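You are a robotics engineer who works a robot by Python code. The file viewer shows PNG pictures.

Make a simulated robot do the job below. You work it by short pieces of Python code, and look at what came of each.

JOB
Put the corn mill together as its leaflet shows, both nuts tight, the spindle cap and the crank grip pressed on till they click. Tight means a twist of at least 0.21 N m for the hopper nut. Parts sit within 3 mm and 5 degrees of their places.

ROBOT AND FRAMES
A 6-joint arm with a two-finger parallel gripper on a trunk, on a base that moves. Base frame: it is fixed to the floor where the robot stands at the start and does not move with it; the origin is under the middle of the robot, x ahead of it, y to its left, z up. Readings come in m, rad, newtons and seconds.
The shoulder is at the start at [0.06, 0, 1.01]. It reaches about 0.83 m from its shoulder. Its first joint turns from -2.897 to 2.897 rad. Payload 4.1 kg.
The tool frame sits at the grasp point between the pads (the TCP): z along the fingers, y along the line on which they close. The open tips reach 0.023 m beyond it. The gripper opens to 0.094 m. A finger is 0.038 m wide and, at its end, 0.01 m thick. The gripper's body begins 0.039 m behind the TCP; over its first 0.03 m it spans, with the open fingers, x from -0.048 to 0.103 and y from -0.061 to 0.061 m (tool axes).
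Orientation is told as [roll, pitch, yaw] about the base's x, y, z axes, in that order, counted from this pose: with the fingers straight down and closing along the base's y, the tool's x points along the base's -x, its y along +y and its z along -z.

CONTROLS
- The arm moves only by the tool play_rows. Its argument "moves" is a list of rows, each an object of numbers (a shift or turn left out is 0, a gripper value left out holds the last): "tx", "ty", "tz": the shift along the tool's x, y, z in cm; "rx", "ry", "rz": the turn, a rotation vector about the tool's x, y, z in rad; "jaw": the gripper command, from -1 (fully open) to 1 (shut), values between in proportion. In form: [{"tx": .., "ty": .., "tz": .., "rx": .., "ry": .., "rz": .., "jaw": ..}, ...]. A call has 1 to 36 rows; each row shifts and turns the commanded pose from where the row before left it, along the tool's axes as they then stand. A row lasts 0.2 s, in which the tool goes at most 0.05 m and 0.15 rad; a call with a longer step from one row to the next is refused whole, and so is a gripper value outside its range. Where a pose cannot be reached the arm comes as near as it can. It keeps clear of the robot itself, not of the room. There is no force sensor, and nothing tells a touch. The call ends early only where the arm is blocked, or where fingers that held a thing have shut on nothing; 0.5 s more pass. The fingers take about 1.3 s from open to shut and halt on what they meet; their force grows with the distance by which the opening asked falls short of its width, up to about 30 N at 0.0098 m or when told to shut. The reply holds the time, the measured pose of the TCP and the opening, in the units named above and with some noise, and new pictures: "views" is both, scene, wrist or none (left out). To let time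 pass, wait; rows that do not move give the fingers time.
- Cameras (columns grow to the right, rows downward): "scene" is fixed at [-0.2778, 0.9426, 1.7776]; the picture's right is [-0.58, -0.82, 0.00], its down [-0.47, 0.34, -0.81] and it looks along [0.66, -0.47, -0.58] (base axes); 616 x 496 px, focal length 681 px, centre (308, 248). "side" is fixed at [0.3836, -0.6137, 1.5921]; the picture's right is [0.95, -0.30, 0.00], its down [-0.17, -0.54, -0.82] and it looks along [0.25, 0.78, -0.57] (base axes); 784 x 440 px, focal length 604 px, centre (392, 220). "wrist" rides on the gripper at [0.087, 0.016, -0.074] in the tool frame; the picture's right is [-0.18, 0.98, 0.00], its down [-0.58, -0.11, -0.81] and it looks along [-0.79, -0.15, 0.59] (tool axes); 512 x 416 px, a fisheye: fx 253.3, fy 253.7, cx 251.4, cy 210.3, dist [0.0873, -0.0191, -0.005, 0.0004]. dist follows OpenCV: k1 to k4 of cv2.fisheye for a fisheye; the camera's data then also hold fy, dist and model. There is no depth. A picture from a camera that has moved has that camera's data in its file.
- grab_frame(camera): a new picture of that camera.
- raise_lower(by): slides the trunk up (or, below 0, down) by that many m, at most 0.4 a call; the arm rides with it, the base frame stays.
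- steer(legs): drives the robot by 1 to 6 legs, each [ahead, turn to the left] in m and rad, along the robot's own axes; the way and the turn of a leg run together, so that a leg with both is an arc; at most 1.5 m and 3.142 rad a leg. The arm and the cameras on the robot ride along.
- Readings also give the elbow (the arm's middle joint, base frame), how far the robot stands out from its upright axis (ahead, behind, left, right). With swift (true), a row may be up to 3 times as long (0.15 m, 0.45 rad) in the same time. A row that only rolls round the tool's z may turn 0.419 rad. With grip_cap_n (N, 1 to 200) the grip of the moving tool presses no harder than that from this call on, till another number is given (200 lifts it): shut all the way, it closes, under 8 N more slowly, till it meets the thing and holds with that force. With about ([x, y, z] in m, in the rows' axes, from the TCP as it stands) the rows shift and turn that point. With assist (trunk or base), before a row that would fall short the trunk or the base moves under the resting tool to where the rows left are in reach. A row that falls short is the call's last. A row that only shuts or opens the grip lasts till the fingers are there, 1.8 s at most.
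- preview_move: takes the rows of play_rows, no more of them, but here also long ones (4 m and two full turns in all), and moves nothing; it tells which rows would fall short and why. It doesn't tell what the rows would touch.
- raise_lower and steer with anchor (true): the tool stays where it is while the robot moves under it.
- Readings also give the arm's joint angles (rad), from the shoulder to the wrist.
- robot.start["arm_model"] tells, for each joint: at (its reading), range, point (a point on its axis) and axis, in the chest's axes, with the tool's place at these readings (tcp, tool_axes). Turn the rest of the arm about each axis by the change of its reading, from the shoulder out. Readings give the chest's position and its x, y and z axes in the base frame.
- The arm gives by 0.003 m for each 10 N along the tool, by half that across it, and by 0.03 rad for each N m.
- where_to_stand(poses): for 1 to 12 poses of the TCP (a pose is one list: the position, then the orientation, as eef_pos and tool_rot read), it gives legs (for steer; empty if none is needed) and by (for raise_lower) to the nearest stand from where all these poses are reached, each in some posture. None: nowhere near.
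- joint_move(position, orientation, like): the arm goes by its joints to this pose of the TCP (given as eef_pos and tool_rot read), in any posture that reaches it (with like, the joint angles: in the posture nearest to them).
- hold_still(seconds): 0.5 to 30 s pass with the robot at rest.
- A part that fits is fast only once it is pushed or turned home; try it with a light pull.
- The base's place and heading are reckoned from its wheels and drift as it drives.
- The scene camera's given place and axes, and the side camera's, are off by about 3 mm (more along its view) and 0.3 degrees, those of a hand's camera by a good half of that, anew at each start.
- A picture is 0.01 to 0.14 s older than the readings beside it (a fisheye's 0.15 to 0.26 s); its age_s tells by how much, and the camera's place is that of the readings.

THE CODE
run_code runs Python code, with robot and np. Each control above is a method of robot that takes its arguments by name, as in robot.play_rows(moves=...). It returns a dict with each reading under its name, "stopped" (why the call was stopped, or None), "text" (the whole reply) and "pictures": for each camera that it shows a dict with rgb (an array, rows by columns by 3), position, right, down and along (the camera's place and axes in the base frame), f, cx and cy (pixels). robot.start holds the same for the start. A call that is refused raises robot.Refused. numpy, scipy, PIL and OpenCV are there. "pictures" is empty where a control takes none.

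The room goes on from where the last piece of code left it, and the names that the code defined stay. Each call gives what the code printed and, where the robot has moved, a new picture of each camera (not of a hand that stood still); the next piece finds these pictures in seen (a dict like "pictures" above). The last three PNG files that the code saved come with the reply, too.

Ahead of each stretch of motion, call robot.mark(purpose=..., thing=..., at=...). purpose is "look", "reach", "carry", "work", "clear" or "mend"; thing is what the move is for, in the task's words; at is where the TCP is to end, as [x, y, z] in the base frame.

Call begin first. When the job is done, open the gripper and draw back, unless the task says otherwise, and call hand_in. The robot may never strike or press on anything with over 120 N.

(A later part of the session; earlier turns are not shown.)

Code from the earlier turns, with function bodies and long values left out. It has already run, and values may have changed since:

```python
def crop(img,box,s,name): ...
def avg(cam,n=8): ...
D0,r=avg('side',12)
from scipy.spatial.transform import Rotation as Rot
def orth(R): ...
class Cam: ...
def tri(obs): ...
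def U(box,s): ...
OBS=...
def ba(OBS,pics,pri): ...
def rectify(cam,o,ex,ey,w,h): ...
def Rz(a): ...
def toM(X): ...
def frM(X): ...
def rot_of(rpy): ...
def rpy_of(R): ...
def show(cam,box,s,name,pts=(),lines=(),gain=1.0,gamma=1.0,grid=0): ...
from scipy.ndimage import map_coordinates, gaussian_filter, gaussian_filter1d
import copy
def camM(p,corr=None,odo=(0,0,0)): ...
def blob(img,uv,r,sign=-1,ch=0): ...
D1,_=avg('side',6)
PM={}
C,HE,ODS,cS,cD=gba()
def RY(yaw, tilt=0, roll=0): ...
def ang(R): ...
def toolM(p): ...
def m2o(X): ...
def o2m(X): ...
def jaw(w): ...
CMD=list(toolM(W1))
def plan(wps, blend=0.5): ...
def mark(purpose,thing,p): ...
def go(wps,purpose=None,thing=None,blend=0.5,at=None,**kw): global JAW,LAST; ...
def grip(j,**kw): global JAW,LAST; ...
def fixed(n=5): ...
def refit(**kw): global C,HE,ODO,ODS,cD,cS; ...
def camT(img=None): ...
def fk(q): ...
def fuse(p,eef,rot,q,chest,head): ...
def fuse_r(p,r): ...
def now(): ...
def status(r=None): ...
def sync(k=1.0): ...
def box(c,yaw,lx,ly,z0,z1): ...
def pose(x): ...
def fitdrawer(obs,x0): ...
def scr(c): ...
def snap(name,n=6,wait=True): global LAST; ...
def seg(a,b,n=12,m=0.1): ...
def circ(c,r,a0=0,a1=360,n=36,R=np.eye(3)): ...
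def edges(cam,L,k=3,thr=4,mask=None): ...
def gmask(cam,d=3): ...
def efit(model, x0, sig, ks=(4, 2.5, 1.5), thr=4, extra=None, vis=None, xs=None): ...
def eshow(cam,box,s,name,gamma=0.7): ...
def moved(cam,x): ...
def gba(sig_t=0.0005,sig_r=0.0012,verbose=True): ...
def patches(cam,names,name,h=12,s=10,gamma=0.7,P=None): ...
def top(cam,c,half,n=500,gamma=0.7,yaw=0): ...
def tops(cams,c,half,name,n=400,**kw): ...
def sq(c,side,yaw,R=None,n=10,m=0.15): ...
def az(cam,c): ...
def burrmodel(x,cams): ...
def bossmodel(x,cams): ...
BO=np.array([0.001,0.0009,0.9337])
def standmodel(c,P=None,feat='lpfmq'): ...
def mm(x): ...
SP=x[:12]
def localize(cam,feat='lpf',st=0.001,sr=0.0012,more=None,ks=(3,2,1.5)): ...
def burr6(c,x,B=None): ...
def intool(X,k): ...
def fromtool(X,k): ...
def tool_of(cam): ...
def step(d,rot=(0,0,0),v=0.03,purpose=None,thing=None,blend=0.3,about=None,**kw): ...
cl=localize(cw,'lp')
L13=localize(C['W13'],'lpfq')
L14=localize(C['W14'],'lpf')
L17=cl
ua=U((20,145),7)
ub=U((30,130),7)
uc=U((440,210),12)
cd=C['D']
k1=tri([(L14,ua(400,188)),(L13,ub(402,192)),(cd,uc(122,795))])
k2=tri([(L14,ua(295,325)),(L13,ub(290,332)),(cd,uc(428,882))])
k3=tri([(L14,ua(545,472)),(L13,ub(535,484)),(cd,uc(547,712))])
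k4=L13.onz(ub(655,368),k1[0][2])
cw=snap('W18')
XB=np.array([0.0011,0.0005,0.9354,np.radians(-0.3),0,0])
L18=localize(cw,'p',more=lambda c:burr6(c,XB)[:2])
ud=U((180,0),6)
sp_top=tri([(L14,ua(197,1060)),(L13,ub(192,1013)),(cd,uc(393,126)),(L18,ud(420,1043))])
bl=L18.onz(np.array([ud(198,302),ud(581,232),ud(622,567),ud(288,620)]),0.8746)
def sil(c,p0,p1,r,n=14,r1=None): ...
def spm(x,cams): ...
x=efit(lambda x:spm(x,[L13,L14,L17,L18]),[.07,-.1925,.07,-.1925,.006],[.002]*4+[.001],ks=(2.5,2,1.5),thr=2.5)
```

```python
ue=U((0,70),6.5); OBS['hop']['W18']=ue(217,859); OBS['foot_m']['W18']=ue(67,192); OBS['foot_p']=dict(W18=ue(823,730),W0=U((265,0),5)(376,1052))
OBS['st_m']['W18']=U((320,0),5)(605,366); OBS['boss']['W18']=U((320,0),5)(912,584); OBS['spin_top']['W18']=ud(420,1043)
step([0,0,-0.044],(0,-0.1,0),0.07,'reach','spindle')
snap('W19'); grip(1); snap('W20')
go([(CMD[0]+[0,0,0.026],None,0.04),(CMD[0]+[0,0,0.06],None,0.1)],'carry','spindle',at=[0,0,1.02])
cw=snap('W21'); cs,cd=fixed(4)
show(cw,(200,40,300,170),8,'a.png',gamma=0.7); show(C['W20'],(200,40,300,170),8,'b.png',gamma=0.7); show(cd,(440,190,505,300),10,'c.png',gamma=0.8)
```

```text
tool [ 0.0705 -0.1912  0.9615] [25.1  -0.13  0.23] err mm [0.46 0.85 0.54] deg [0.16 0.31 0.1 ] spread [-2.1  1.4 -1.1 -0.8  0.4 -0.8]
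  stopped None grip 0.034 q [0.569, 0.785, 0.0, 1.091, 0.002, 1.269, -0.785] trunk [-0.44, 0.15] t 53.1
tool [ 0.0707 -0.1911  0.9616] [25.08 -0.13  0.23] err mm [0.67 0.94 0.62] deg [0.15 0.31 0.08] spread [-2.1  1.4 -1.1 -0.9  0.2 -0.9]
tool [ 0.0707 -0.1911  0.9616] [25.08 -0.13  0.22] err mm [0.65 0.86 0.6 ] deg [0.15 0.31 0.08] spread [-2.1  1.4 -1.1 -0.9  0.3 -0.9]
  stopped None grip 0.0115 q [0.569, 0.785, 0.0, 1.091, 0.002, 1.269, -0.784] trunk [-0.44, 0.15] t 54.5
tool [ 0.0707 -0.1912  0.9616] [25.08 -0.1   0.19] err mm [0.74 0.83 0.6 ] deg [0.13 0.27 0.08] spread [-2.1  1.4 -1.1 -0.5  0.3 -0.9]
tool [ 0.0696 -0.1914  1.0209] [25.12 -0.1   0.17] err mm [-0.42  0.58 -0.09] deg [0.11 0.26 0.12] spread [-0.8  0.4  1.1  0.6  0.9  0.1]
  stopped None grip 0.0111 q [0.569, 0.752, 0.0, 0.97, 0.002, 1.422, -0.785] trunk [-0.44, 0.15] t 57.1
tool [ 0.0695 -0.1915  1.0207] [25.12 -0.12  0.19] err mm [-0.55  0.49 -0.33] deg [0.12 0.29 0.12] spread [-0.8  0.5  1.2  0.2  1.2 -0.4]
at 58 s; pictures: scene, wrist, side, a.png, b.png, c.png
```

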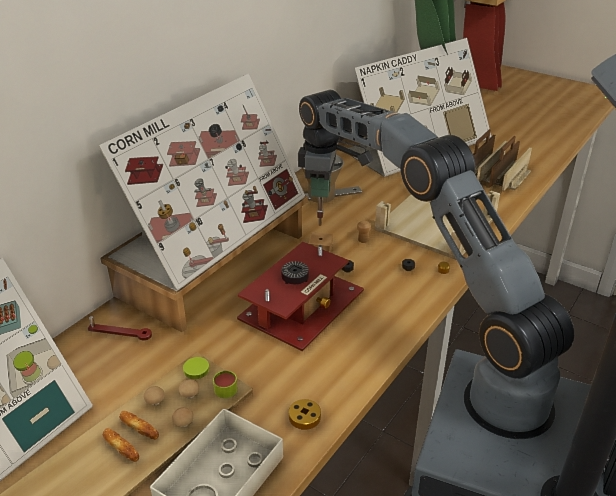

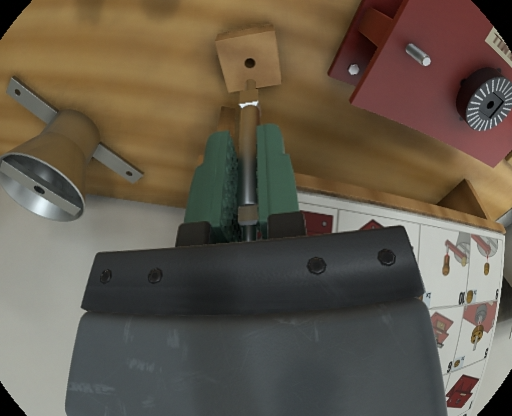

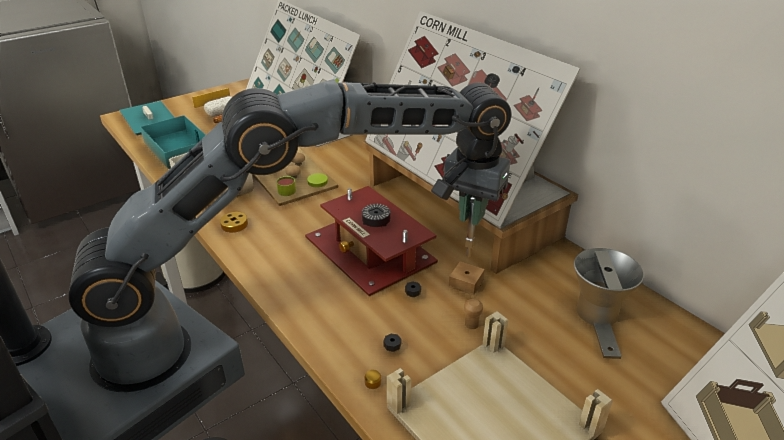

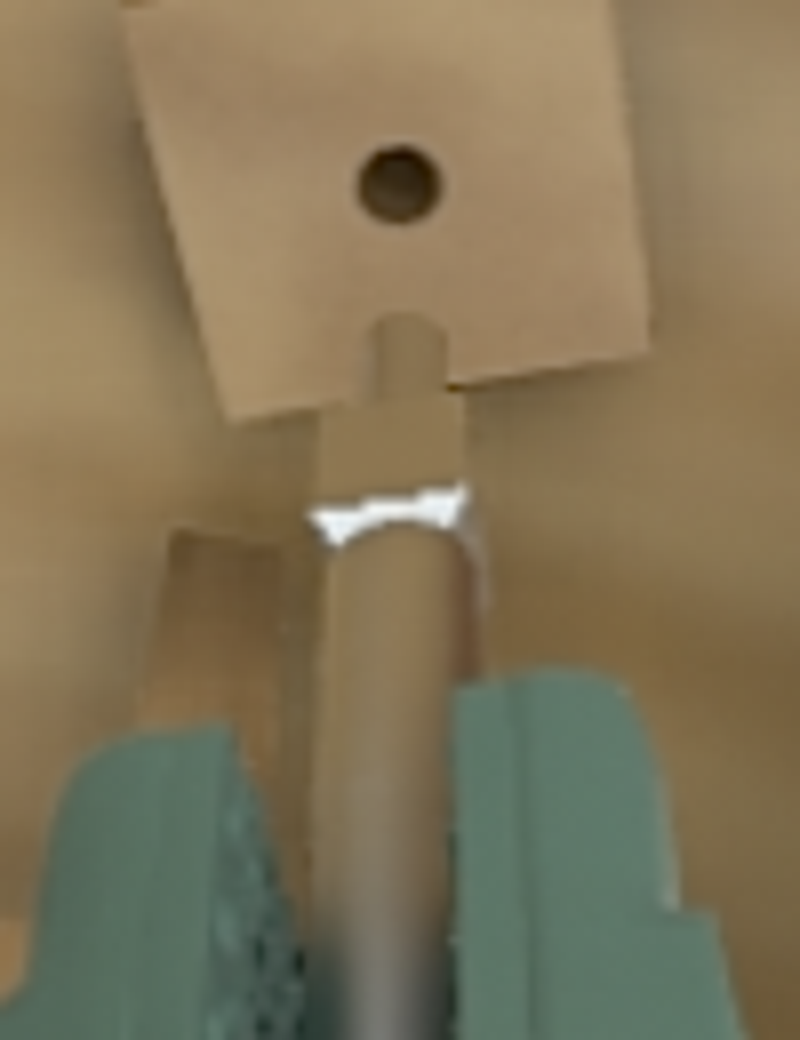

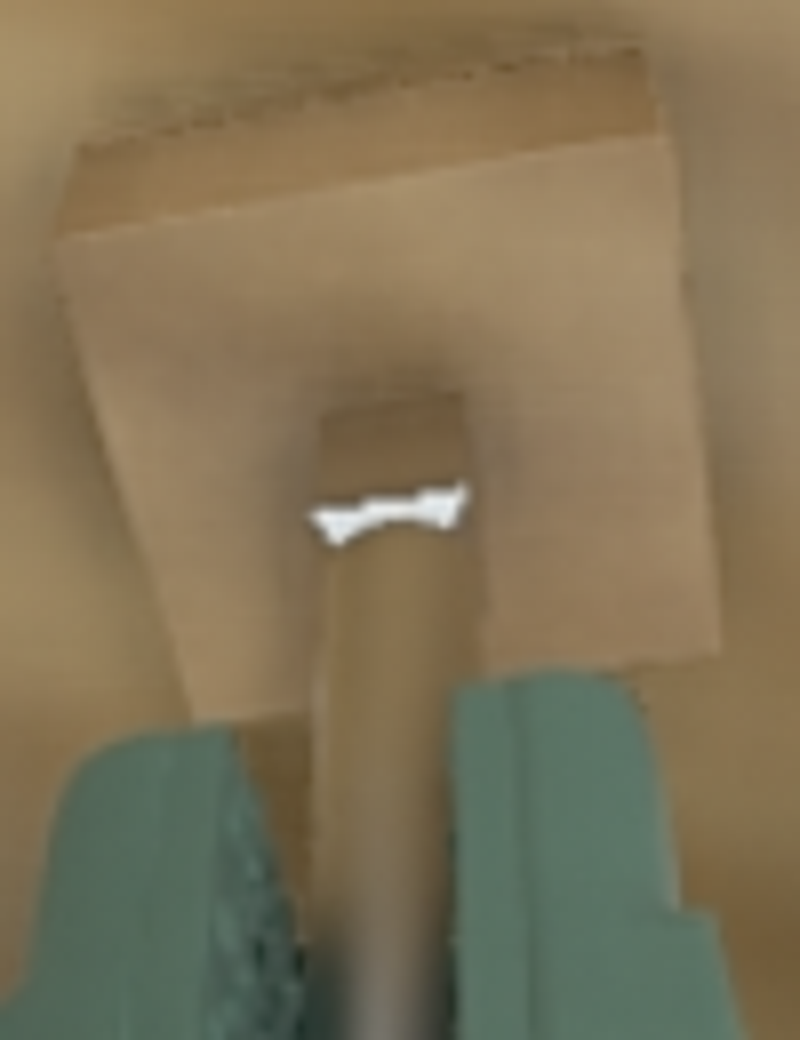

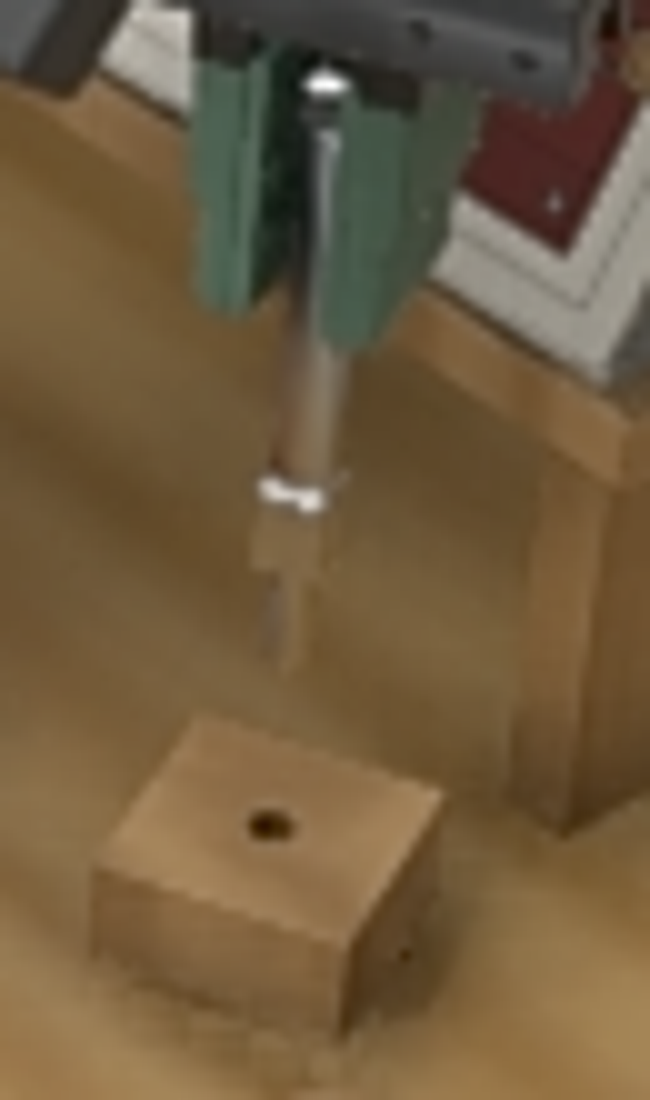

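```python
def studm(c,which='pm',r=0.0029):
    return [(c,circ(PM['st_'+w],r,n=14)) for w in which]
def blk(c,x): return [(c,L) for L in sq(x[:3],x[4],x[3],n=20,m=0.05)]
def mm(x):
    o=[]
    for i,k in enumerate(['W18','W20','W21']):
        c=moved(C[k],x[6+6*i:12+6*i]); o+=standmodel(c,None,'p')+burr6(c,XB)[:2]+blk(c,x)
        if k=='W21': o+=[(c,circ(x[:3],x[5],n=16))]
    return o+blk(L13,x)+blk(L14,x)
x=efit(mm,np.r_[0.0699,-0.1914,0.8746,np.radians(25),0.049,0.004,np.zeros(18)],[.001,.001,.001,.02,.001,.001]+([.001]*3+[.0012]*3)*3,ks=(3,2,1.5),thr=2.5)
print(x[:6]*1000,efit.info['rms'],efit.info['sd'][:6]*1000); print(x[6:].reshape(-1,6)*1000)
L20=moved(C['W20'],x[12:18]); L21=moved(C['W21'],x[18:24]); L18=moved(C['W18'],x[6:12])
t,R=tool_of(L20); s_sq=R.T@(x[:3]-t); s_top=R.T@(np.array([0.07,-0.1916,0.9912])-t); print(s_sq*1000,s_top*1000)
ct=camT(); uf=U((200,40),8)
print('sq top front corners',ct.onz(np.array([uf(308,513),uf(468,484)]),s_sq[2]-0.0195)*1000,'bottom',ct.onz(np.array([uf(321,410),uf(462,388)]),s_sq[2])*1000)
t,R=tool_of(L21); ug=U((440,190),10)
for Lp in (0.02,0.022,0.024,0.026): print(Lp,(cd.proj(t+R@(s_sq+[0,0,Lp]))-[440,190])*10,(ct.proj(s_sq+[0.0035,0.0006,Lp])-[200,40])*8)
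print((cd.proj(t+R@(s_sq+[0.006,0,-0.0195]))-[440,190])*10,(cd.proj(x[:3])-[440,190])*10)
```

```text
[  69.4299 -191.1089  876.1446  437.4402   49.1893    4.4569] 0.28991127354310225 [0.135  0.1877 0.1612 1.8559 0.096  0.0925]
[[-0.3717  1.5859 -1.8225  0.0325 -0.6711 -1.5895]
 [-0.2632  0.05   -0.9937 -0.1925 -0.0036  1.2534]
 [ 1.4389  1.3726 -0.9452 -0.18   -2.2119  4.3824]]
[ 0.7981  0.094  84.462 ] [  0.702   -0.228  -30.5954]
sq top front corners [[ 7.6435 -6.2953 64.962 ]
 [ 7.9045  5.9953 64.962 ]] bottom [[ 6.2918 -6.2553 84.462 ]
 [ 6.1674  5.5957 84.462 ]]
0.02 [287.5453 645.388 ] [408.1688 316.3496]
0.022 [286.764  654.0794] [408.2175 307.2428]
0.024 [285.9844 662.7527] [408.2656 298.2949]
0.026 [285.2063 671.4079] [408.3129 289.502 ]
[290.776 487.874] [275.0504 817.8617]
at 58 s; pictures: none, as the robot has not moved
```

```python
eshow(C['W21'],(200,0,512,190),4,'a.png'); eshow(C['W20'],(190,20,512,230),4,'b.png'); eshow(L13,None,0,'c.png')
```

```text
at 58 s; pictures: a.png, b.png, c.png
```

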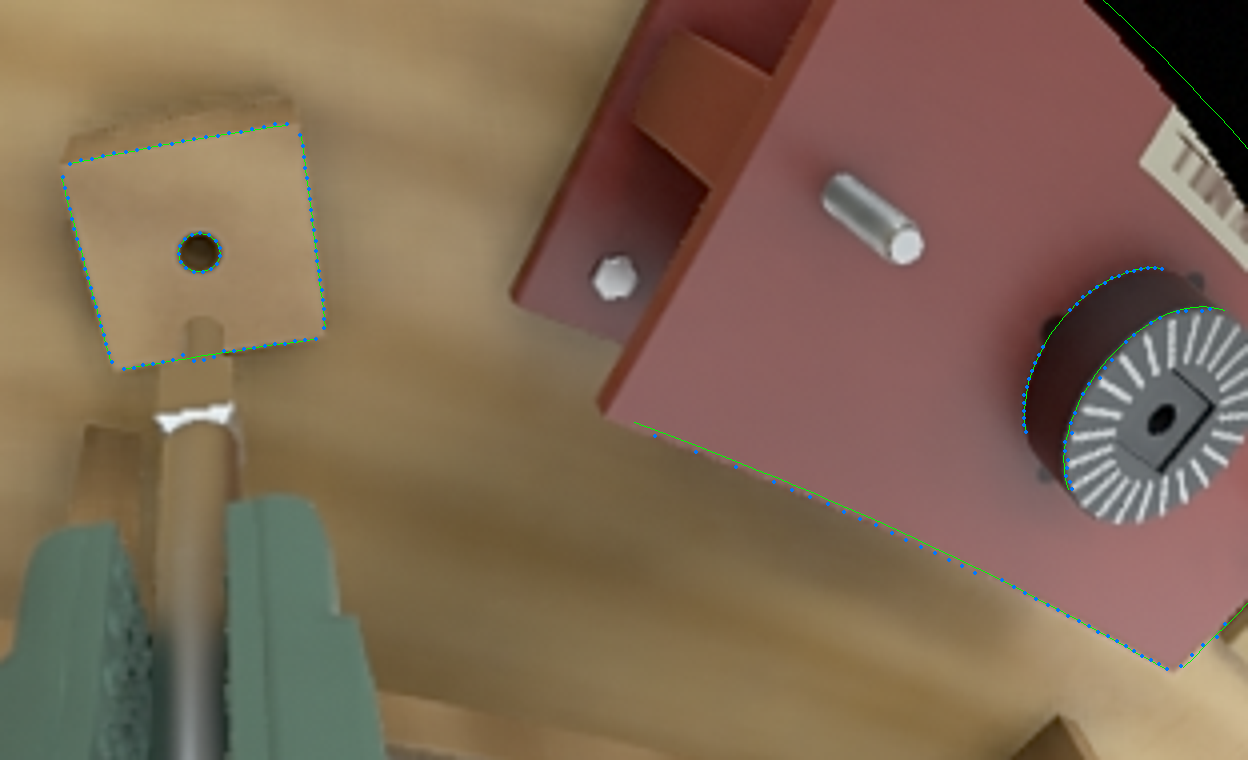

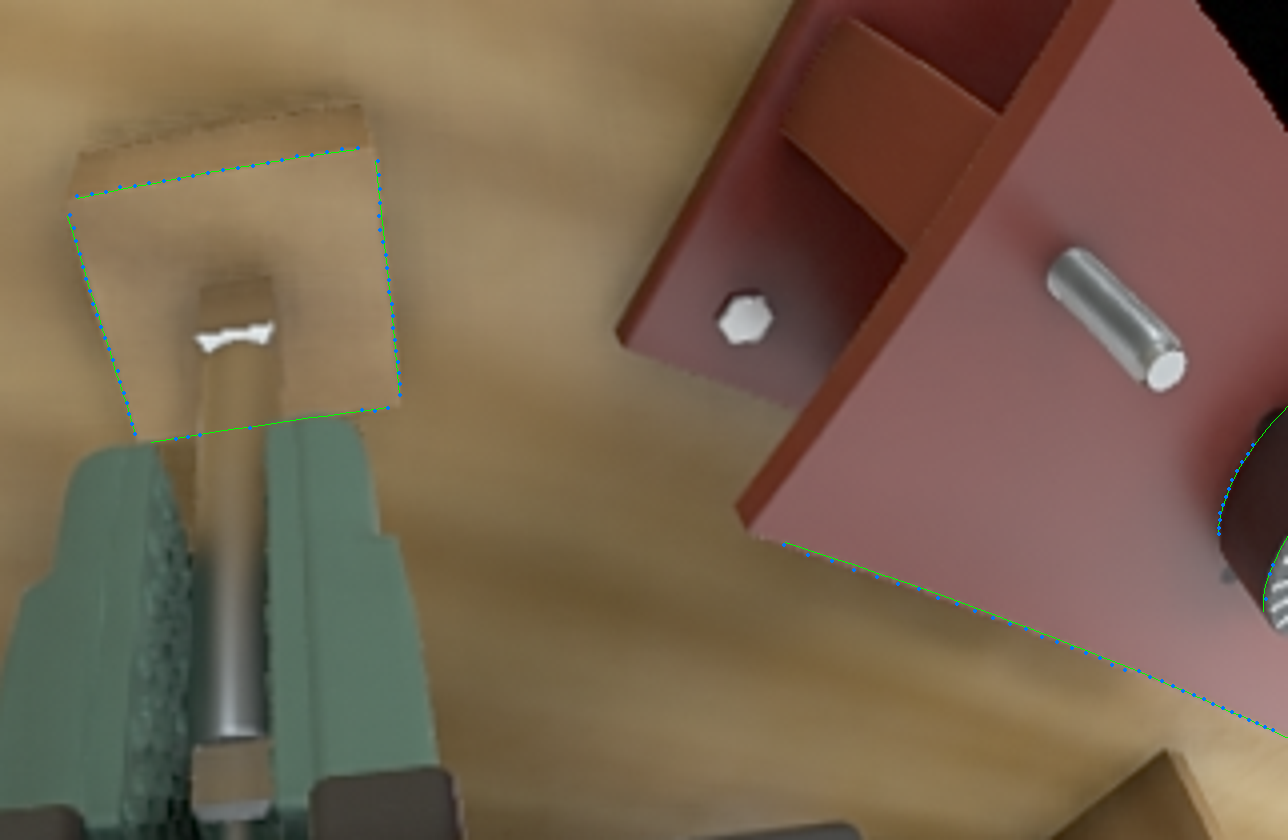

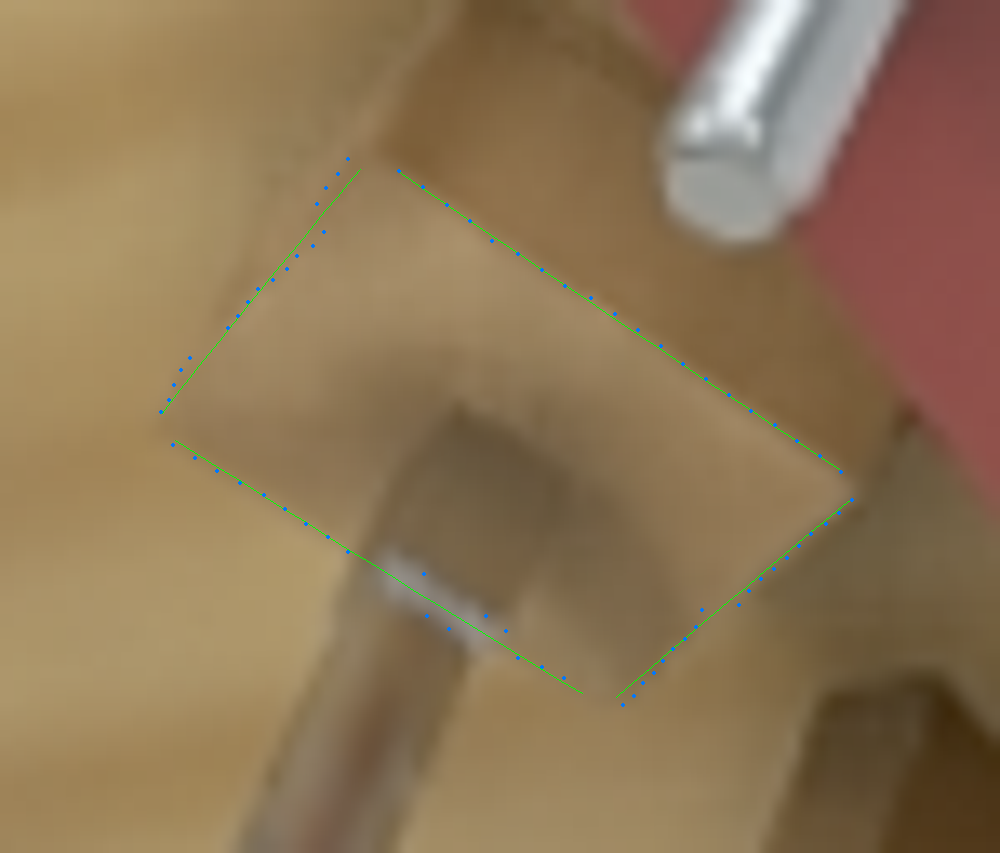

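```python
def lum(img): return img@np.array([0.299,0.587,0.114])
def withimg(c,g): c=copy.copy(c); gmask(c); c.sm=np.repeat(gaussian_filter(g.astype(float),0.5)[...,None],3,2); return c
for c0 in (L13,L14):
  for nm_,g in [('Y',lum(c0.img)),('Cr',c0.img[...,0]-lum(c0.img))]:
    c=withimg(c0,g); A=[];B=[]
    for _,L in standmodel(c,None,'l'):
        pt,nm,ok=edges(c,L,2.5,2); A.append(np.c_[nm[ok],np.ones(ok.sum())]); B.append(((pt-c.proj(L))*nm).sum(1)[ok])
    print(nm_,np.linalg.lstsq(np.vstack(A),np.concatenate(B),rcond=None)[0])
def edges(cam,L,k=3,thr=2,mask=None):
    uv=cam.proj(L); tg=np.gradient(uv,axis=0); tg/=np.linalg.norm(tg,axis=1,keepdims=True)+1e-12; nm=np.c_[-tg[:,1],tg[:,0]]
    s=np.arange(-k-1.5,k+1.51,0.1); prof=0
    if not hasattr(cam,'Y'): cam.Y=gaussian_filter(lum(cam.img.astype(float)),0.5); cam.sm=1
    for o in (-0.7,0,0.7):
        q=uv[:,None]+nm[:,None]*s[None,:,None]+o*tg[:,None]-0.5
        prof=prof+map_coordinates(cam.Y,[q[...,1],q[...,0]],order=1,mode='nearest')/3
    g=np.abs(gaussian_filter1d(prof,5,axis=1,order=1))*17; gi=g[:,15:-15]; i=gi.argmax(1); m=gi.max(1)
    pt=uv+nm*s[15:-15][i][:,None]; H,Wd=cam.img.shape[:2]
    ok=(m>thr)&(i>0)&(i<gi.shape[1]-1)&(uv[:,0]>3)&(uv[:,1]>3)&(uv[:,0]<Wd-3)&(uv[:,1]<H-3)
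    if mask is not None: ok&=~mask[np.clip(uv[:,1].astype(int),0,H-1),np.clip(uv[:,0].astype(int),0,Wd-1)]
    return pt,nm,ok
def moved(cam,x):
    if not hasattr(cam,'Y'): cam.Y=gaussian_filter(lum(cam.img.astype(float)),0.5)
    gmask(cam); c=copy.copy(cam); c.t=cam.t+x[:3]; c.R=Rot.from_rotvec(x[3:6]).as_matrix()@cam.R; return c
# extended stand: stud y, stud top z, stud top r, stud r, plate thickness
SP=np.r_[SP[:12],0.0917,0.9415,0.003,0.0038,0.006]
_sm=standmodel
def standmodel(c,P=None,feat='lpfmq'):
    P=SP if P is None else P; o=_sm(c,P,feat); A=Rz(P[10]); T=lambda x,y,z:np.array([BO[0],BO[1],0])+A@[x,y,z]
    for k,sg in (('P',1),('M',-1)):
        if k in feat: o+=[(c,circ(T(0,sg*P[12],P[13]),P[14],az(c,T(0,sg*P[12],0))+110,az(c,T(0,sg*P[12],0))+250,n=8))]+sil(c,T(0,sg*P[12],P[0]+0.002),T(0,sg*P[12],P[13]-0.003),P[15],8)
    if 'u' in feat:
        z=P[0]-P[16]; q=[T(-P[1],-P[2],z),T(-P[1],P[2],z),T(P[1],P[2],z),T(P[1],-P[2],z)]; d=c.t-T(0,0,0)
        for i,v in enumerate([-d[0]-P[1],d[1]-P[2],d[0]-P[1],-d[1]-P[2]]):
            if v>0.07: o.append((c,seg(q[i],q[(i+1)%4],24,0.03)+[0,0,P[16]]))
    if 'H' in feat: o.append((c,circ([BO[0],BO[1],P[11]],0.0039,n=20)))
    return o
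views=[('W13','lpfqPM',1),('W14','lpfPM',1),('W16','lpfPM',1),('W17','lpHPM',1),('W1','lpfmqbB',1),('W2','lfmqbBu',6),('W0','lpfmqB',2),('W18','puMH',1),('W20','puM',1),('W21','puMH',1),('W19','puM',1)]
def mm(x):
    o=[]
    for i,(k,ft,w) in enumerate(views):
        c=moved(C[k],x[23+6*i:29+6*i]); o+=standmodel(c,x[:17],ft)
        if k in ('W13','W14','W18','W20','W21','W19'): o+=blk(c,x[17:])
        if k=='W21': o+=[(c,circ(x[17:20],x[22],n=16))]
    return o
sg=np.r_[[.001]*6,.0002,.001,.001,.0003,.005,.001,[.001]*5,.001,.001,.001,.02,.001,.001,np.concatenate([np.array([.0006]*3+[.0012]*3)*w for _,_,w in views])]
import time; t0=time.time()
x=efit(mm,np.r_[SP,0.0699,-0.1914,0.875,np.radians(25),0.049,0.0044,np.zeros(6*len(views))],sg,ks=(3,1.5),thr=5); print(x[:23]*1000,efit.info['rms'],time.time()-t0); print(x[23:].reshape(-1,6)*1000)
xall=x; eshow(C['W21'],(200,0,512,190),4,'a.png'); eshow(C['W17'],(10,0,500,240),2.6,'b.png')
```

```text
Y [-0.0103 -0.0045  0.0404]
Cr [-0.0277  0.009  -0.0529]
Y [-0.0449  0.0111  0.0394]
Cr [-0.0675  0.0044 -0.0625]
[ 917.5762   59.6105  111.6341  -55.9976  -39.9292   34.9948    0.6308   27.5761    3.7578    0.6244    2.9317  933.4892   91.6089  941.9977    2.8393
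    3.697     6.       69.5455 -191.7849  875.5735  436.1053   49.5643    4.5116] 0.23021594171624962 32.3409218788147
[[-0.3881  0.2482  0.3335  0.7563 -0.2904 -0.6614]
 [-0.1991  0.0095  0.4085  0.1891  0.6613 -0.9326]
 [ 0.1597  0.8005 -0.2447  0.2423 -0.5888  0.5133]
 [-0.0626 -0.1419 -0.6374 -0.4353 -1.0306  0.8409]
 [-0.1224  0.0159  0.1914  0.0956  0.0009  0.8367]
 [ 0.8892  0.0222 -0.4707 -1.141   0.998  -2.215 ]
 [-0.0217  0.0867 -0.3483  0.7679  0.474  -0.2609]
 [-0.8129  0.4513 -0.5361  1.2034  0.0151 -1.2997]
 [-1.0308 -0.4647  0.6853 -1.4335  0.8261  0.6261]
 [ 0.3816  0.6594  0.6421 -0.7473 -3.3692  3.7604]
 [-1.0114  0.7278 -1.1597  1.9327  0.5996 -0.942 ]]
at 58 s; pictures: a.png, b.png
```

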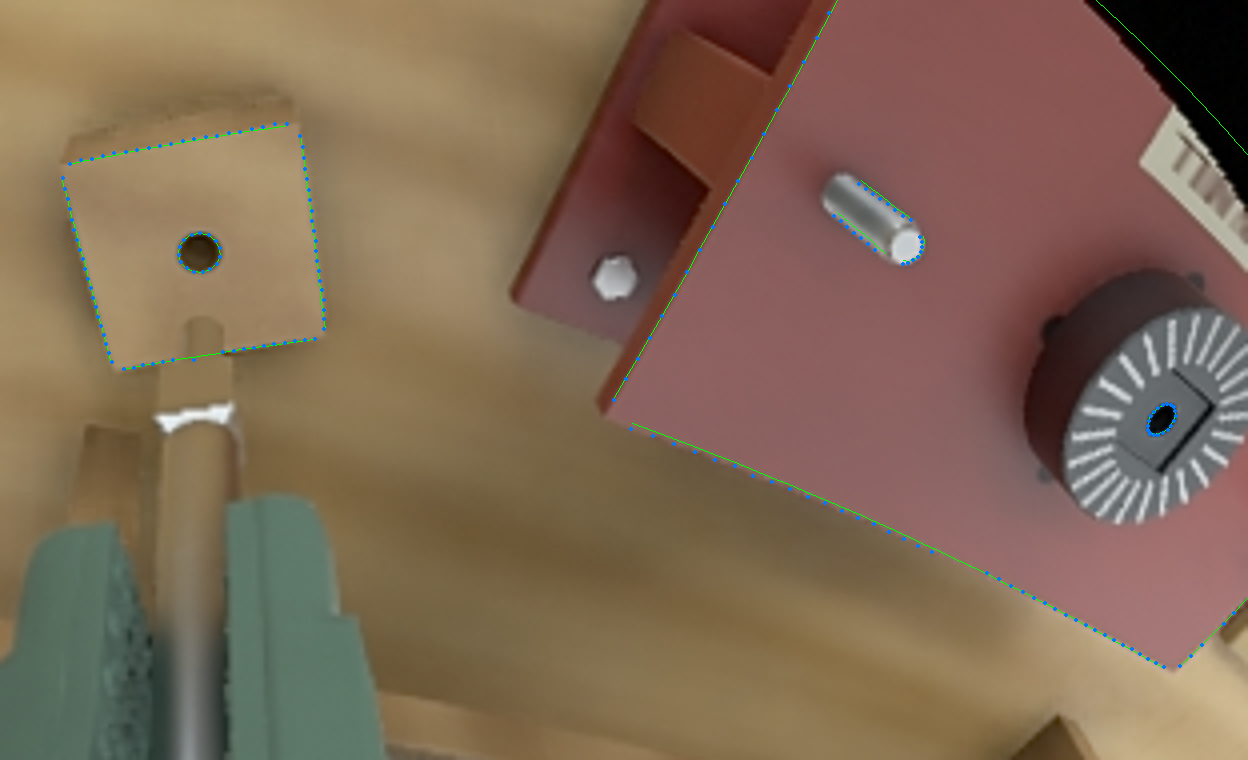

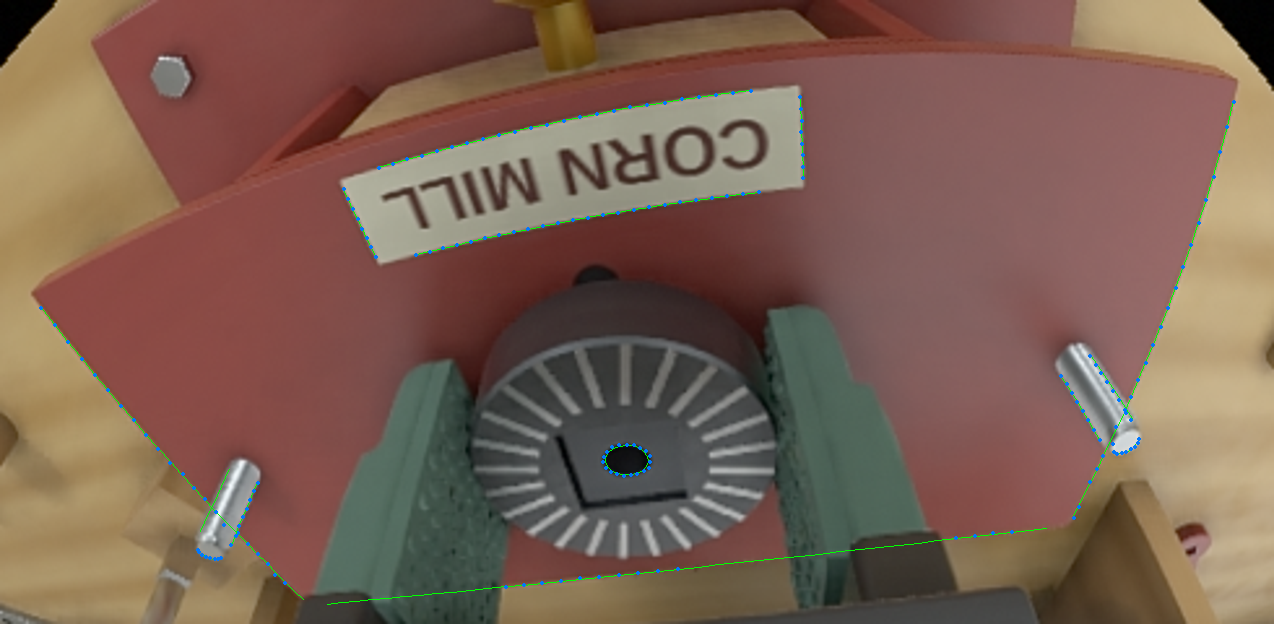

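```python
SP=xall[:17].copy()
def edges(cam,L,k=3,thr=4,mask=None):
    uv=cam.proj(L); tg=np.gradient(uv,axis=0); tg/=np.linalg.norm(tg,axis=1,keepdims=True)+1e-12; nm=np.c_[-tg[:,1],tg[:,0]]
    s=np.arange(-k-1.5,k+1.51,0.1); prof=0
    if not hasattr(cam,'sm3'): cam.sm3=gaussian_filter(cam.img.astype(float),(0.5,0.5,0))
    for o in (-0.7,0,0.7):
        q=uv[:,None]+nm[:,None]*s[None,:,None]+o*tg[:,None]-0.5
        prof=prof+np.stack([map_coordinates(cam.sm3[...,c],[q[...,1],q[...,0]],order=1,mode='nearest') for c in range(3)],-1)/3
    g=np.linalg.norm(gaussian_filter1d(prof,5,axis=1,order=1),axis=-1)*10; gi=g[:,15:-15]; i=gi.argmax(1); m=gi.max(1)
    pt=uv+nm*s[15:-15][i][:,None]; H,Wd=cam.img.shape[:2]
    ok=(m>thr)&(i>0)&(i<gi.shape[1]-1)&(uv[:,0]>3)&(uv[:,1]>3)&(uv[:,0]<Wd-3)&(uv[:,1]<H-3)
    if mask is not None: ok&=~mask[np.clip(uv[:,1].astype(int),0,H-1),np.clip(uv[:,0].astype(int),0,Wd-1)]
    return pt,nm,ok
def moved(cam,x):
    if not hasattr(cam,'sm3'): cam.sm3=gaussian_filter(cam.img.astype(float),(0.5,0.5,0))
    gmask(cam); c=copy.copy(cam); c.t=cam.t+x[:3]; c.R=Rot.from_rotvec(x[3:6]).as_matrix()@cam.R; return c
LOC={k:moved(C[k],xall[23+6*i:29+6*i]) for i,(k,_,_) in enumerate(views)}
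tip=np.array([-0.0002,-0.0001,0.1075])
go([([0.062,-0.18,1.068],None,0.12),([BO[0],BO[1],1.068],RY(0,0.2,-0.1),0.15),([BO[0],BO[1],1.046],None,0.05)],'carry','spindle',at=[0,0,1.019])
cw=snap('W22'); cl=localize(cw,'lpHPM'); t,R=tool_of(cl); e=t+R@tip-[BO[0],BO[1],SP[11]]; print(e*1000,ang(R))
cs,cd=fixed(5)
ln=[circ(t+R@tip,0.0039),(circ([BO[0],BO[1],SP[11]],0.0042),1)]
show(cl,(215,45,290,125),13,'a.png',gamma=0.7,lines=ln); show(cd,(355,180,400,230),18,'b.png',gamma=0.7,lines=ln); show(cs,(273,235,318,285),18,'c.png',gamma=0.7,lines=ln)
```

```text
tool [0.0006 0.0017 1.0456] [ 0.12 -0.03 -0.15] err mm [-0.38  0.79 -0.38] deg [-0.05  0.23  0.12] spread [-1.1 -0.2  1.8  0.3 -0.3  0.2]
  stopped None grip 0.0111 q [0.229, 0.354, 0.0, 1.524, -0.003, 1.264, -0.007] trunk [-0.44, 0.15] t 60.7
tool [0.0009 0.0016 1.0455] [ 0.12 -0.02 -0.15] err mm [-0.14  0.72 -0.45] deg [-0.05  0.22  0.12] spread [-1.1 -0.1  1.8  0.1 -0.3  0.3]
loc [ 0.1  -0.06  0.08 -0.11 -0.62 -0.07] n 182 rms 0.22
[0.2263 0.2448 4.6888] [ 0.12  0.01 -0.16]
at 61 s; pictures: scene, wrist, side, a.png, b.png, c.png
```

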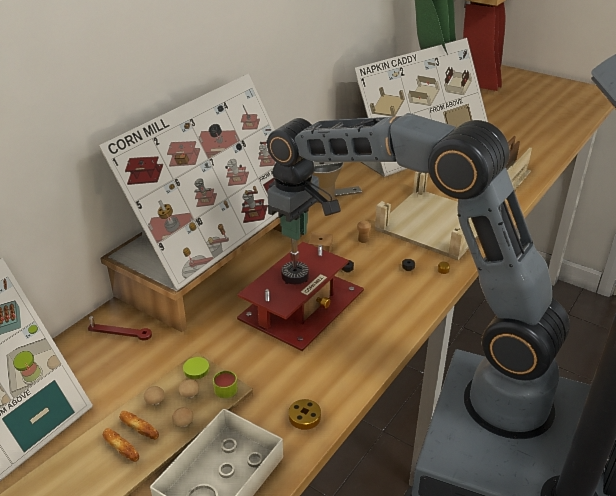

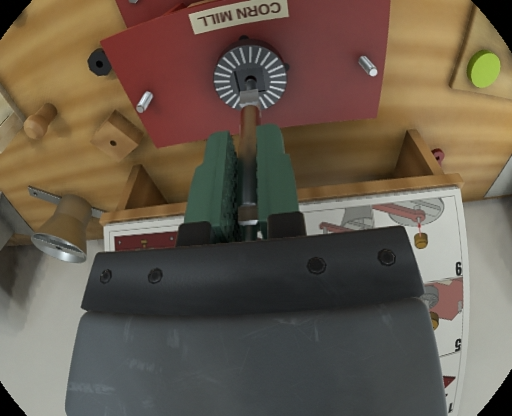

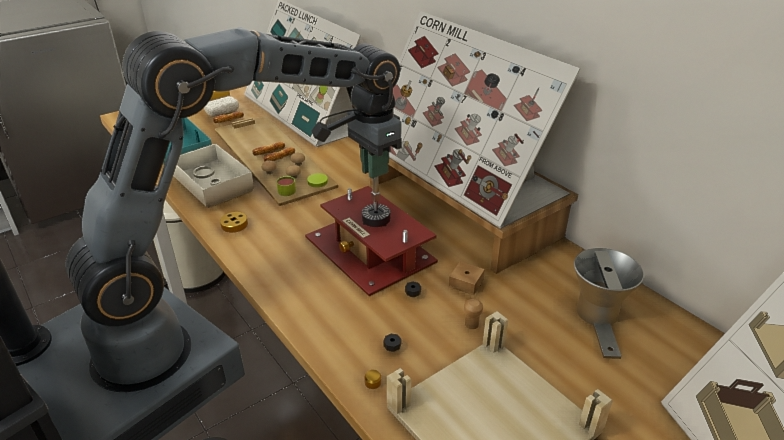

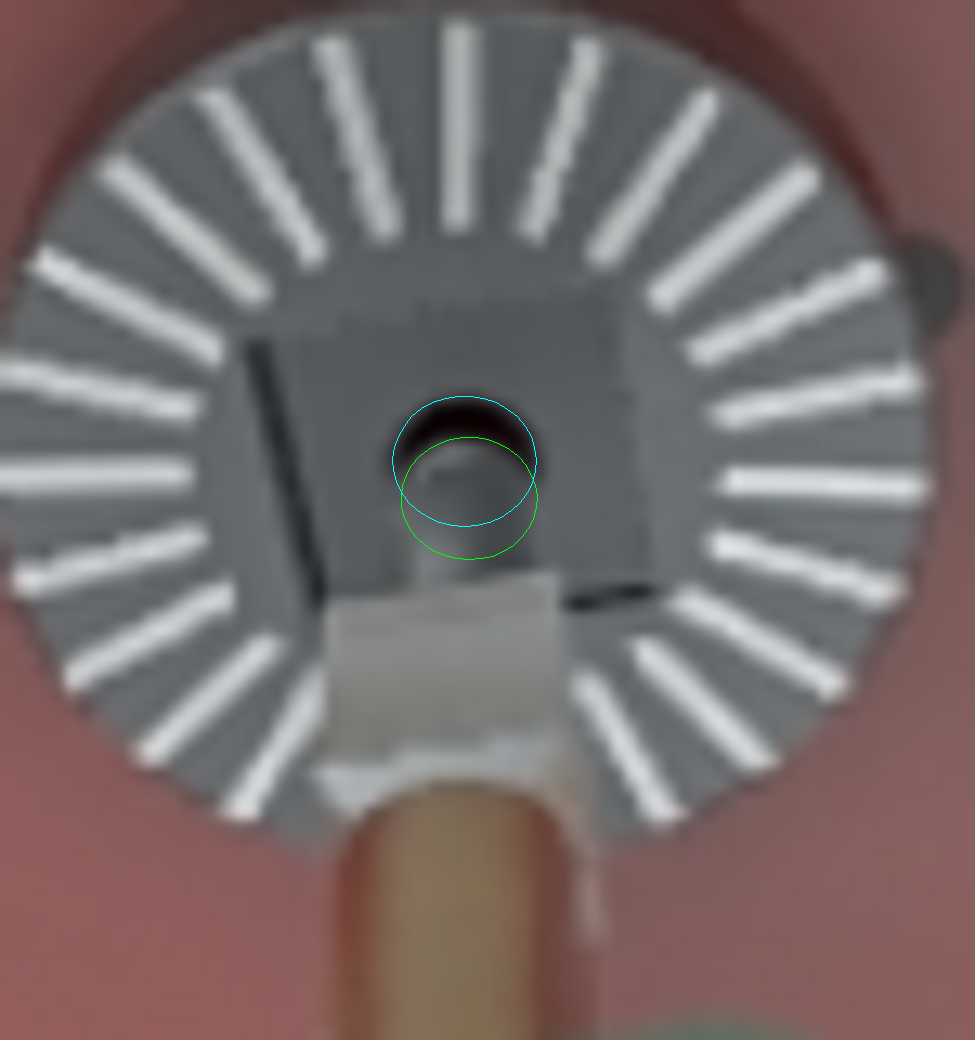

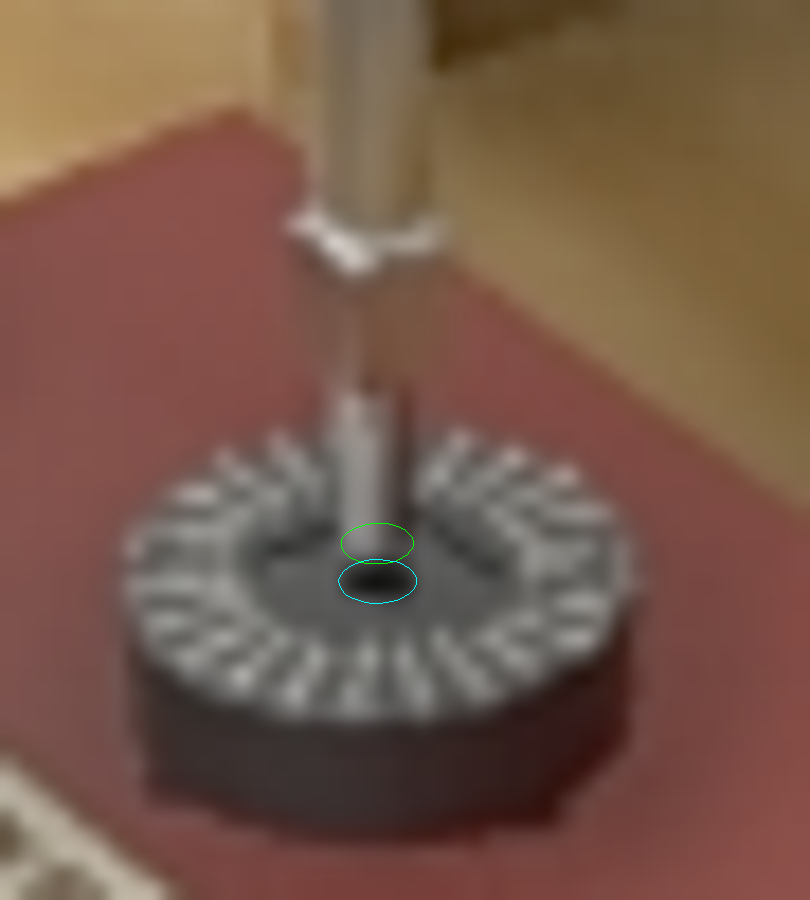

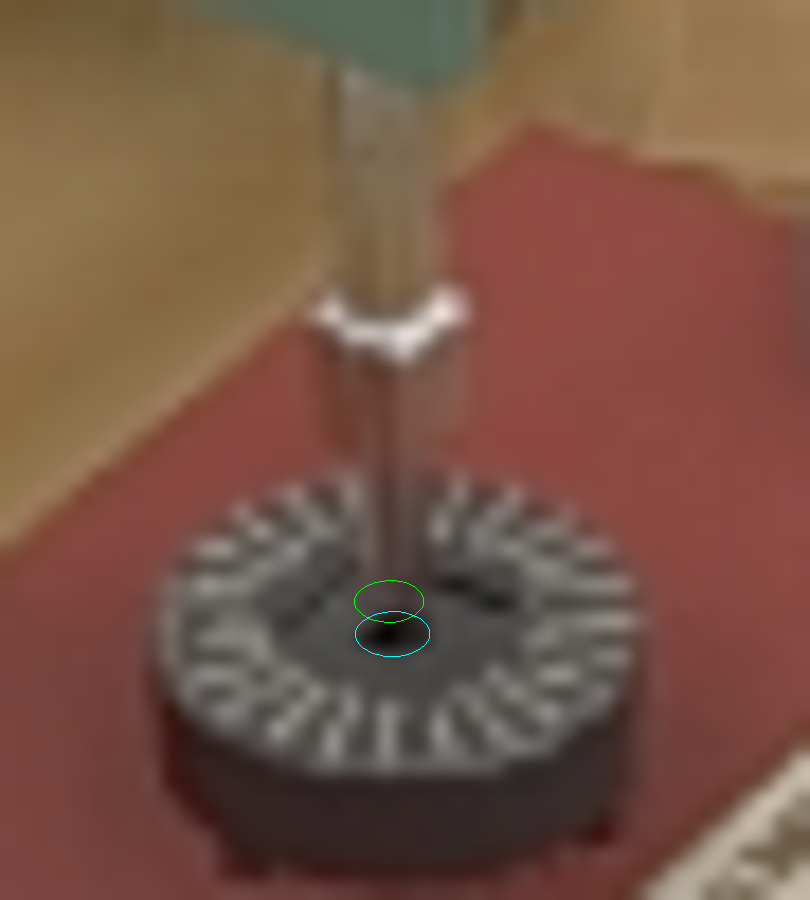

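```python
step([-0.0001,-0.0002,-0.0075],v=0.012)
cw=snap('W23'); cl=localize(cw,'lpPM'); t,R=tool_of(cl); e=t+R@tip-[BO[0],BO[1],SP[11]]; print(e*1000,ang(R))
ln=[circ(t+R@tip,0.0039),(circ([BO[0],BO[1],SP[11]],0.0042),1)]
show(cl,(215,45,290,125),13,'a.png',gamma=0.7,lines=ln)
```

```text
tool [0.0003 0.0009 1.0381] [ 0.09  0.1  -0.11] err mm [-0.65  0.16 -0.4 ] deg [-0.01  0.1   0.09] spread [-0.8 -0.2 -0.3  0.6  0.5 -0.2]
  stopped None grip 0.0111 q [0.23, 0.358, 0.0, 1.541, -0.002, 1.241, -0.009] trunk [-0.44, 0.15] t 62.5
tool [0.0003 0.0009 1.0381] [ 0.08  0.13 -0.05] err mm [-0.56  0.2  -0.39] deg [0.05 0.07 0.08] spread [-0.8 -0.3 -0.2  0.5  0.8 -0.2]
loc [ 0.3   0.13 -0.02  0.16 -0.21  1.02] n 173 rms 0.2
[ 0.1426  0.051  -2.8758] [ 0.14  0.15 -0.04]
at 63 s; pictures: scene, wrist, side, a.png
```

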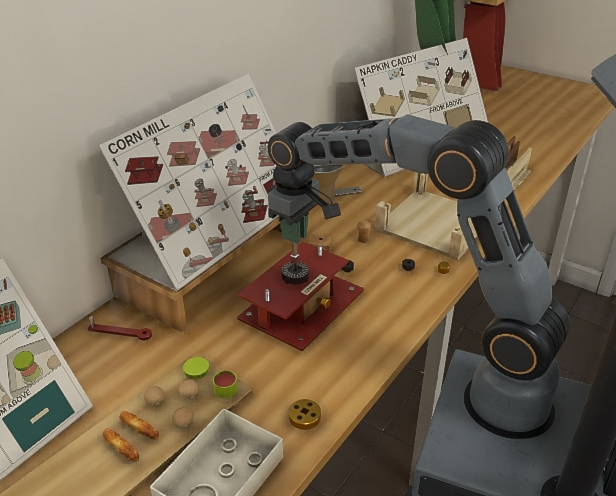

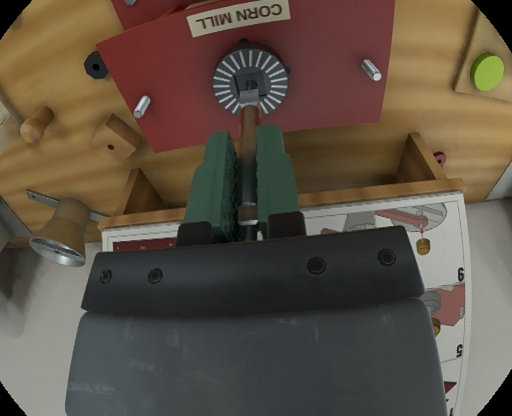

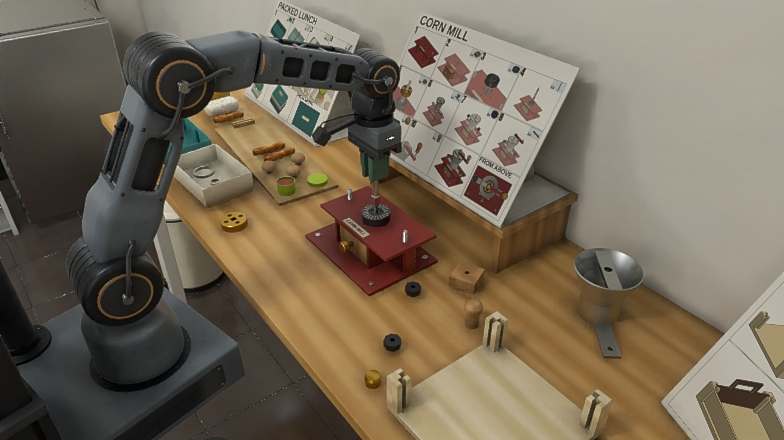

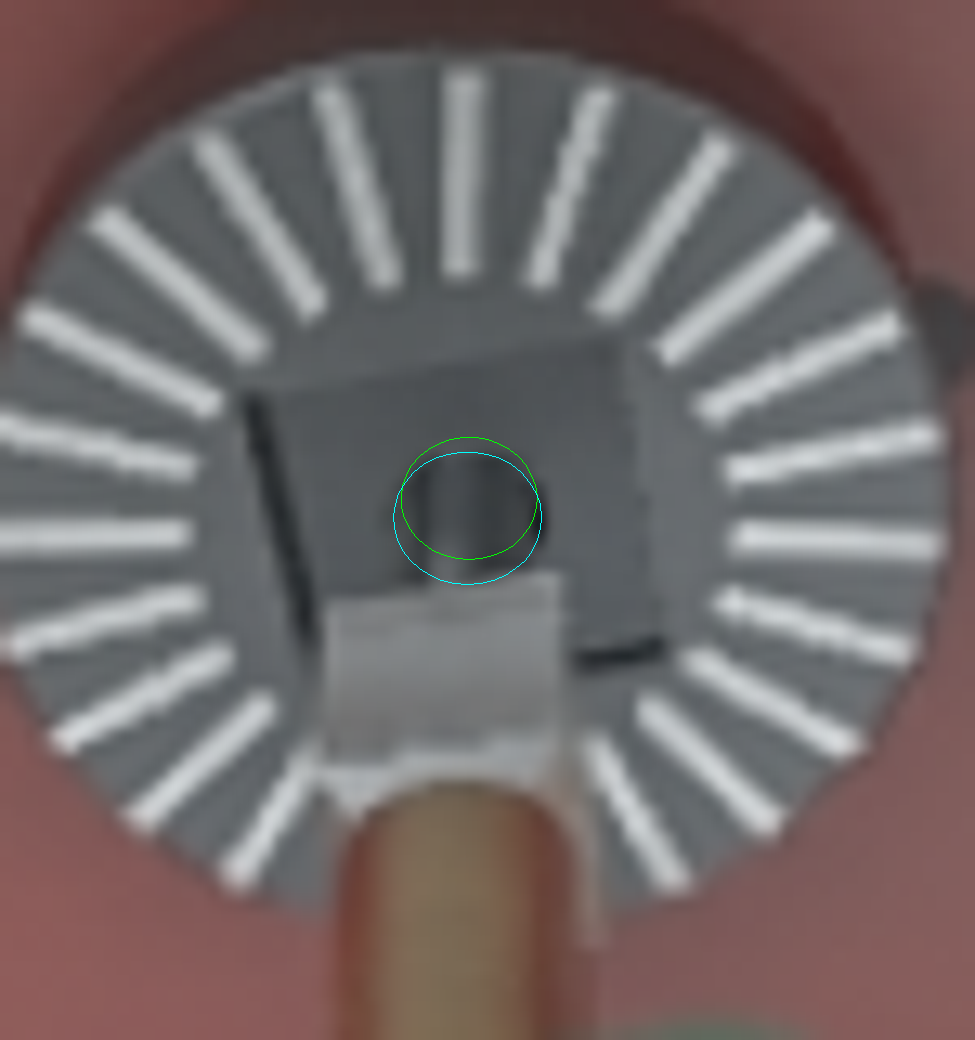

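```python
step([0,0,-0.0205],v=0.025)
cw=snap('W24'); cl=localize(cw,'lpPM'); t,R=tool_of(cl); e=t+R@tip-[BO[0],BO[1],SP[11]]; print(e*1000,ang(R))
show(cl,(215,55,290,135),13,'a.png',gamma=0.7,lines=[(L,1) for L in sq([BO[0],BO[1],SP[11]],0.012,0.003,m=0)])
tops([C['S'],camM(dict(D0,rgb=D1['rgb']),cD)],PM['brass'],0.035,'b.png',n=560); print(PM['brass'])
```

```text
tool [0.0016 0.0006 1.0185] [ 0.04 -0.22 -0.2 ] err mm [ 0.73 -0.08  0.54] deg [-0.1   0.42  0.04] spread [-0.4 -0.4  0.4  0.7  0.6 -0.5]
  stopped None grip 0.0111 q [0.229, 0.382, 0.0, 1.567, -0.005, 1.196, -0.005] trunk [-0.44, 0.15] t 64.5
tool [0.0017 0.0009 1.0185] [ 0.08 -0.29 -0.21] err mm [0.78 0.18 0.5 ] deg [-0.11  0.49  0.08] spread [-0.4 -0.5  0.3  0.1  1.3 -0.6]
loc [ 0.11  0.92 -0.73 -0.31 -0.61  0.88] n 181 rms 0.21
[  0.5684   0.4271 -23.157 ] [ 0.13 -0.25 -0.23]
[-0.1952  0.2436  0.8652]
at 65 s; pictures: scene, wrist, side, a.png, b.png
```

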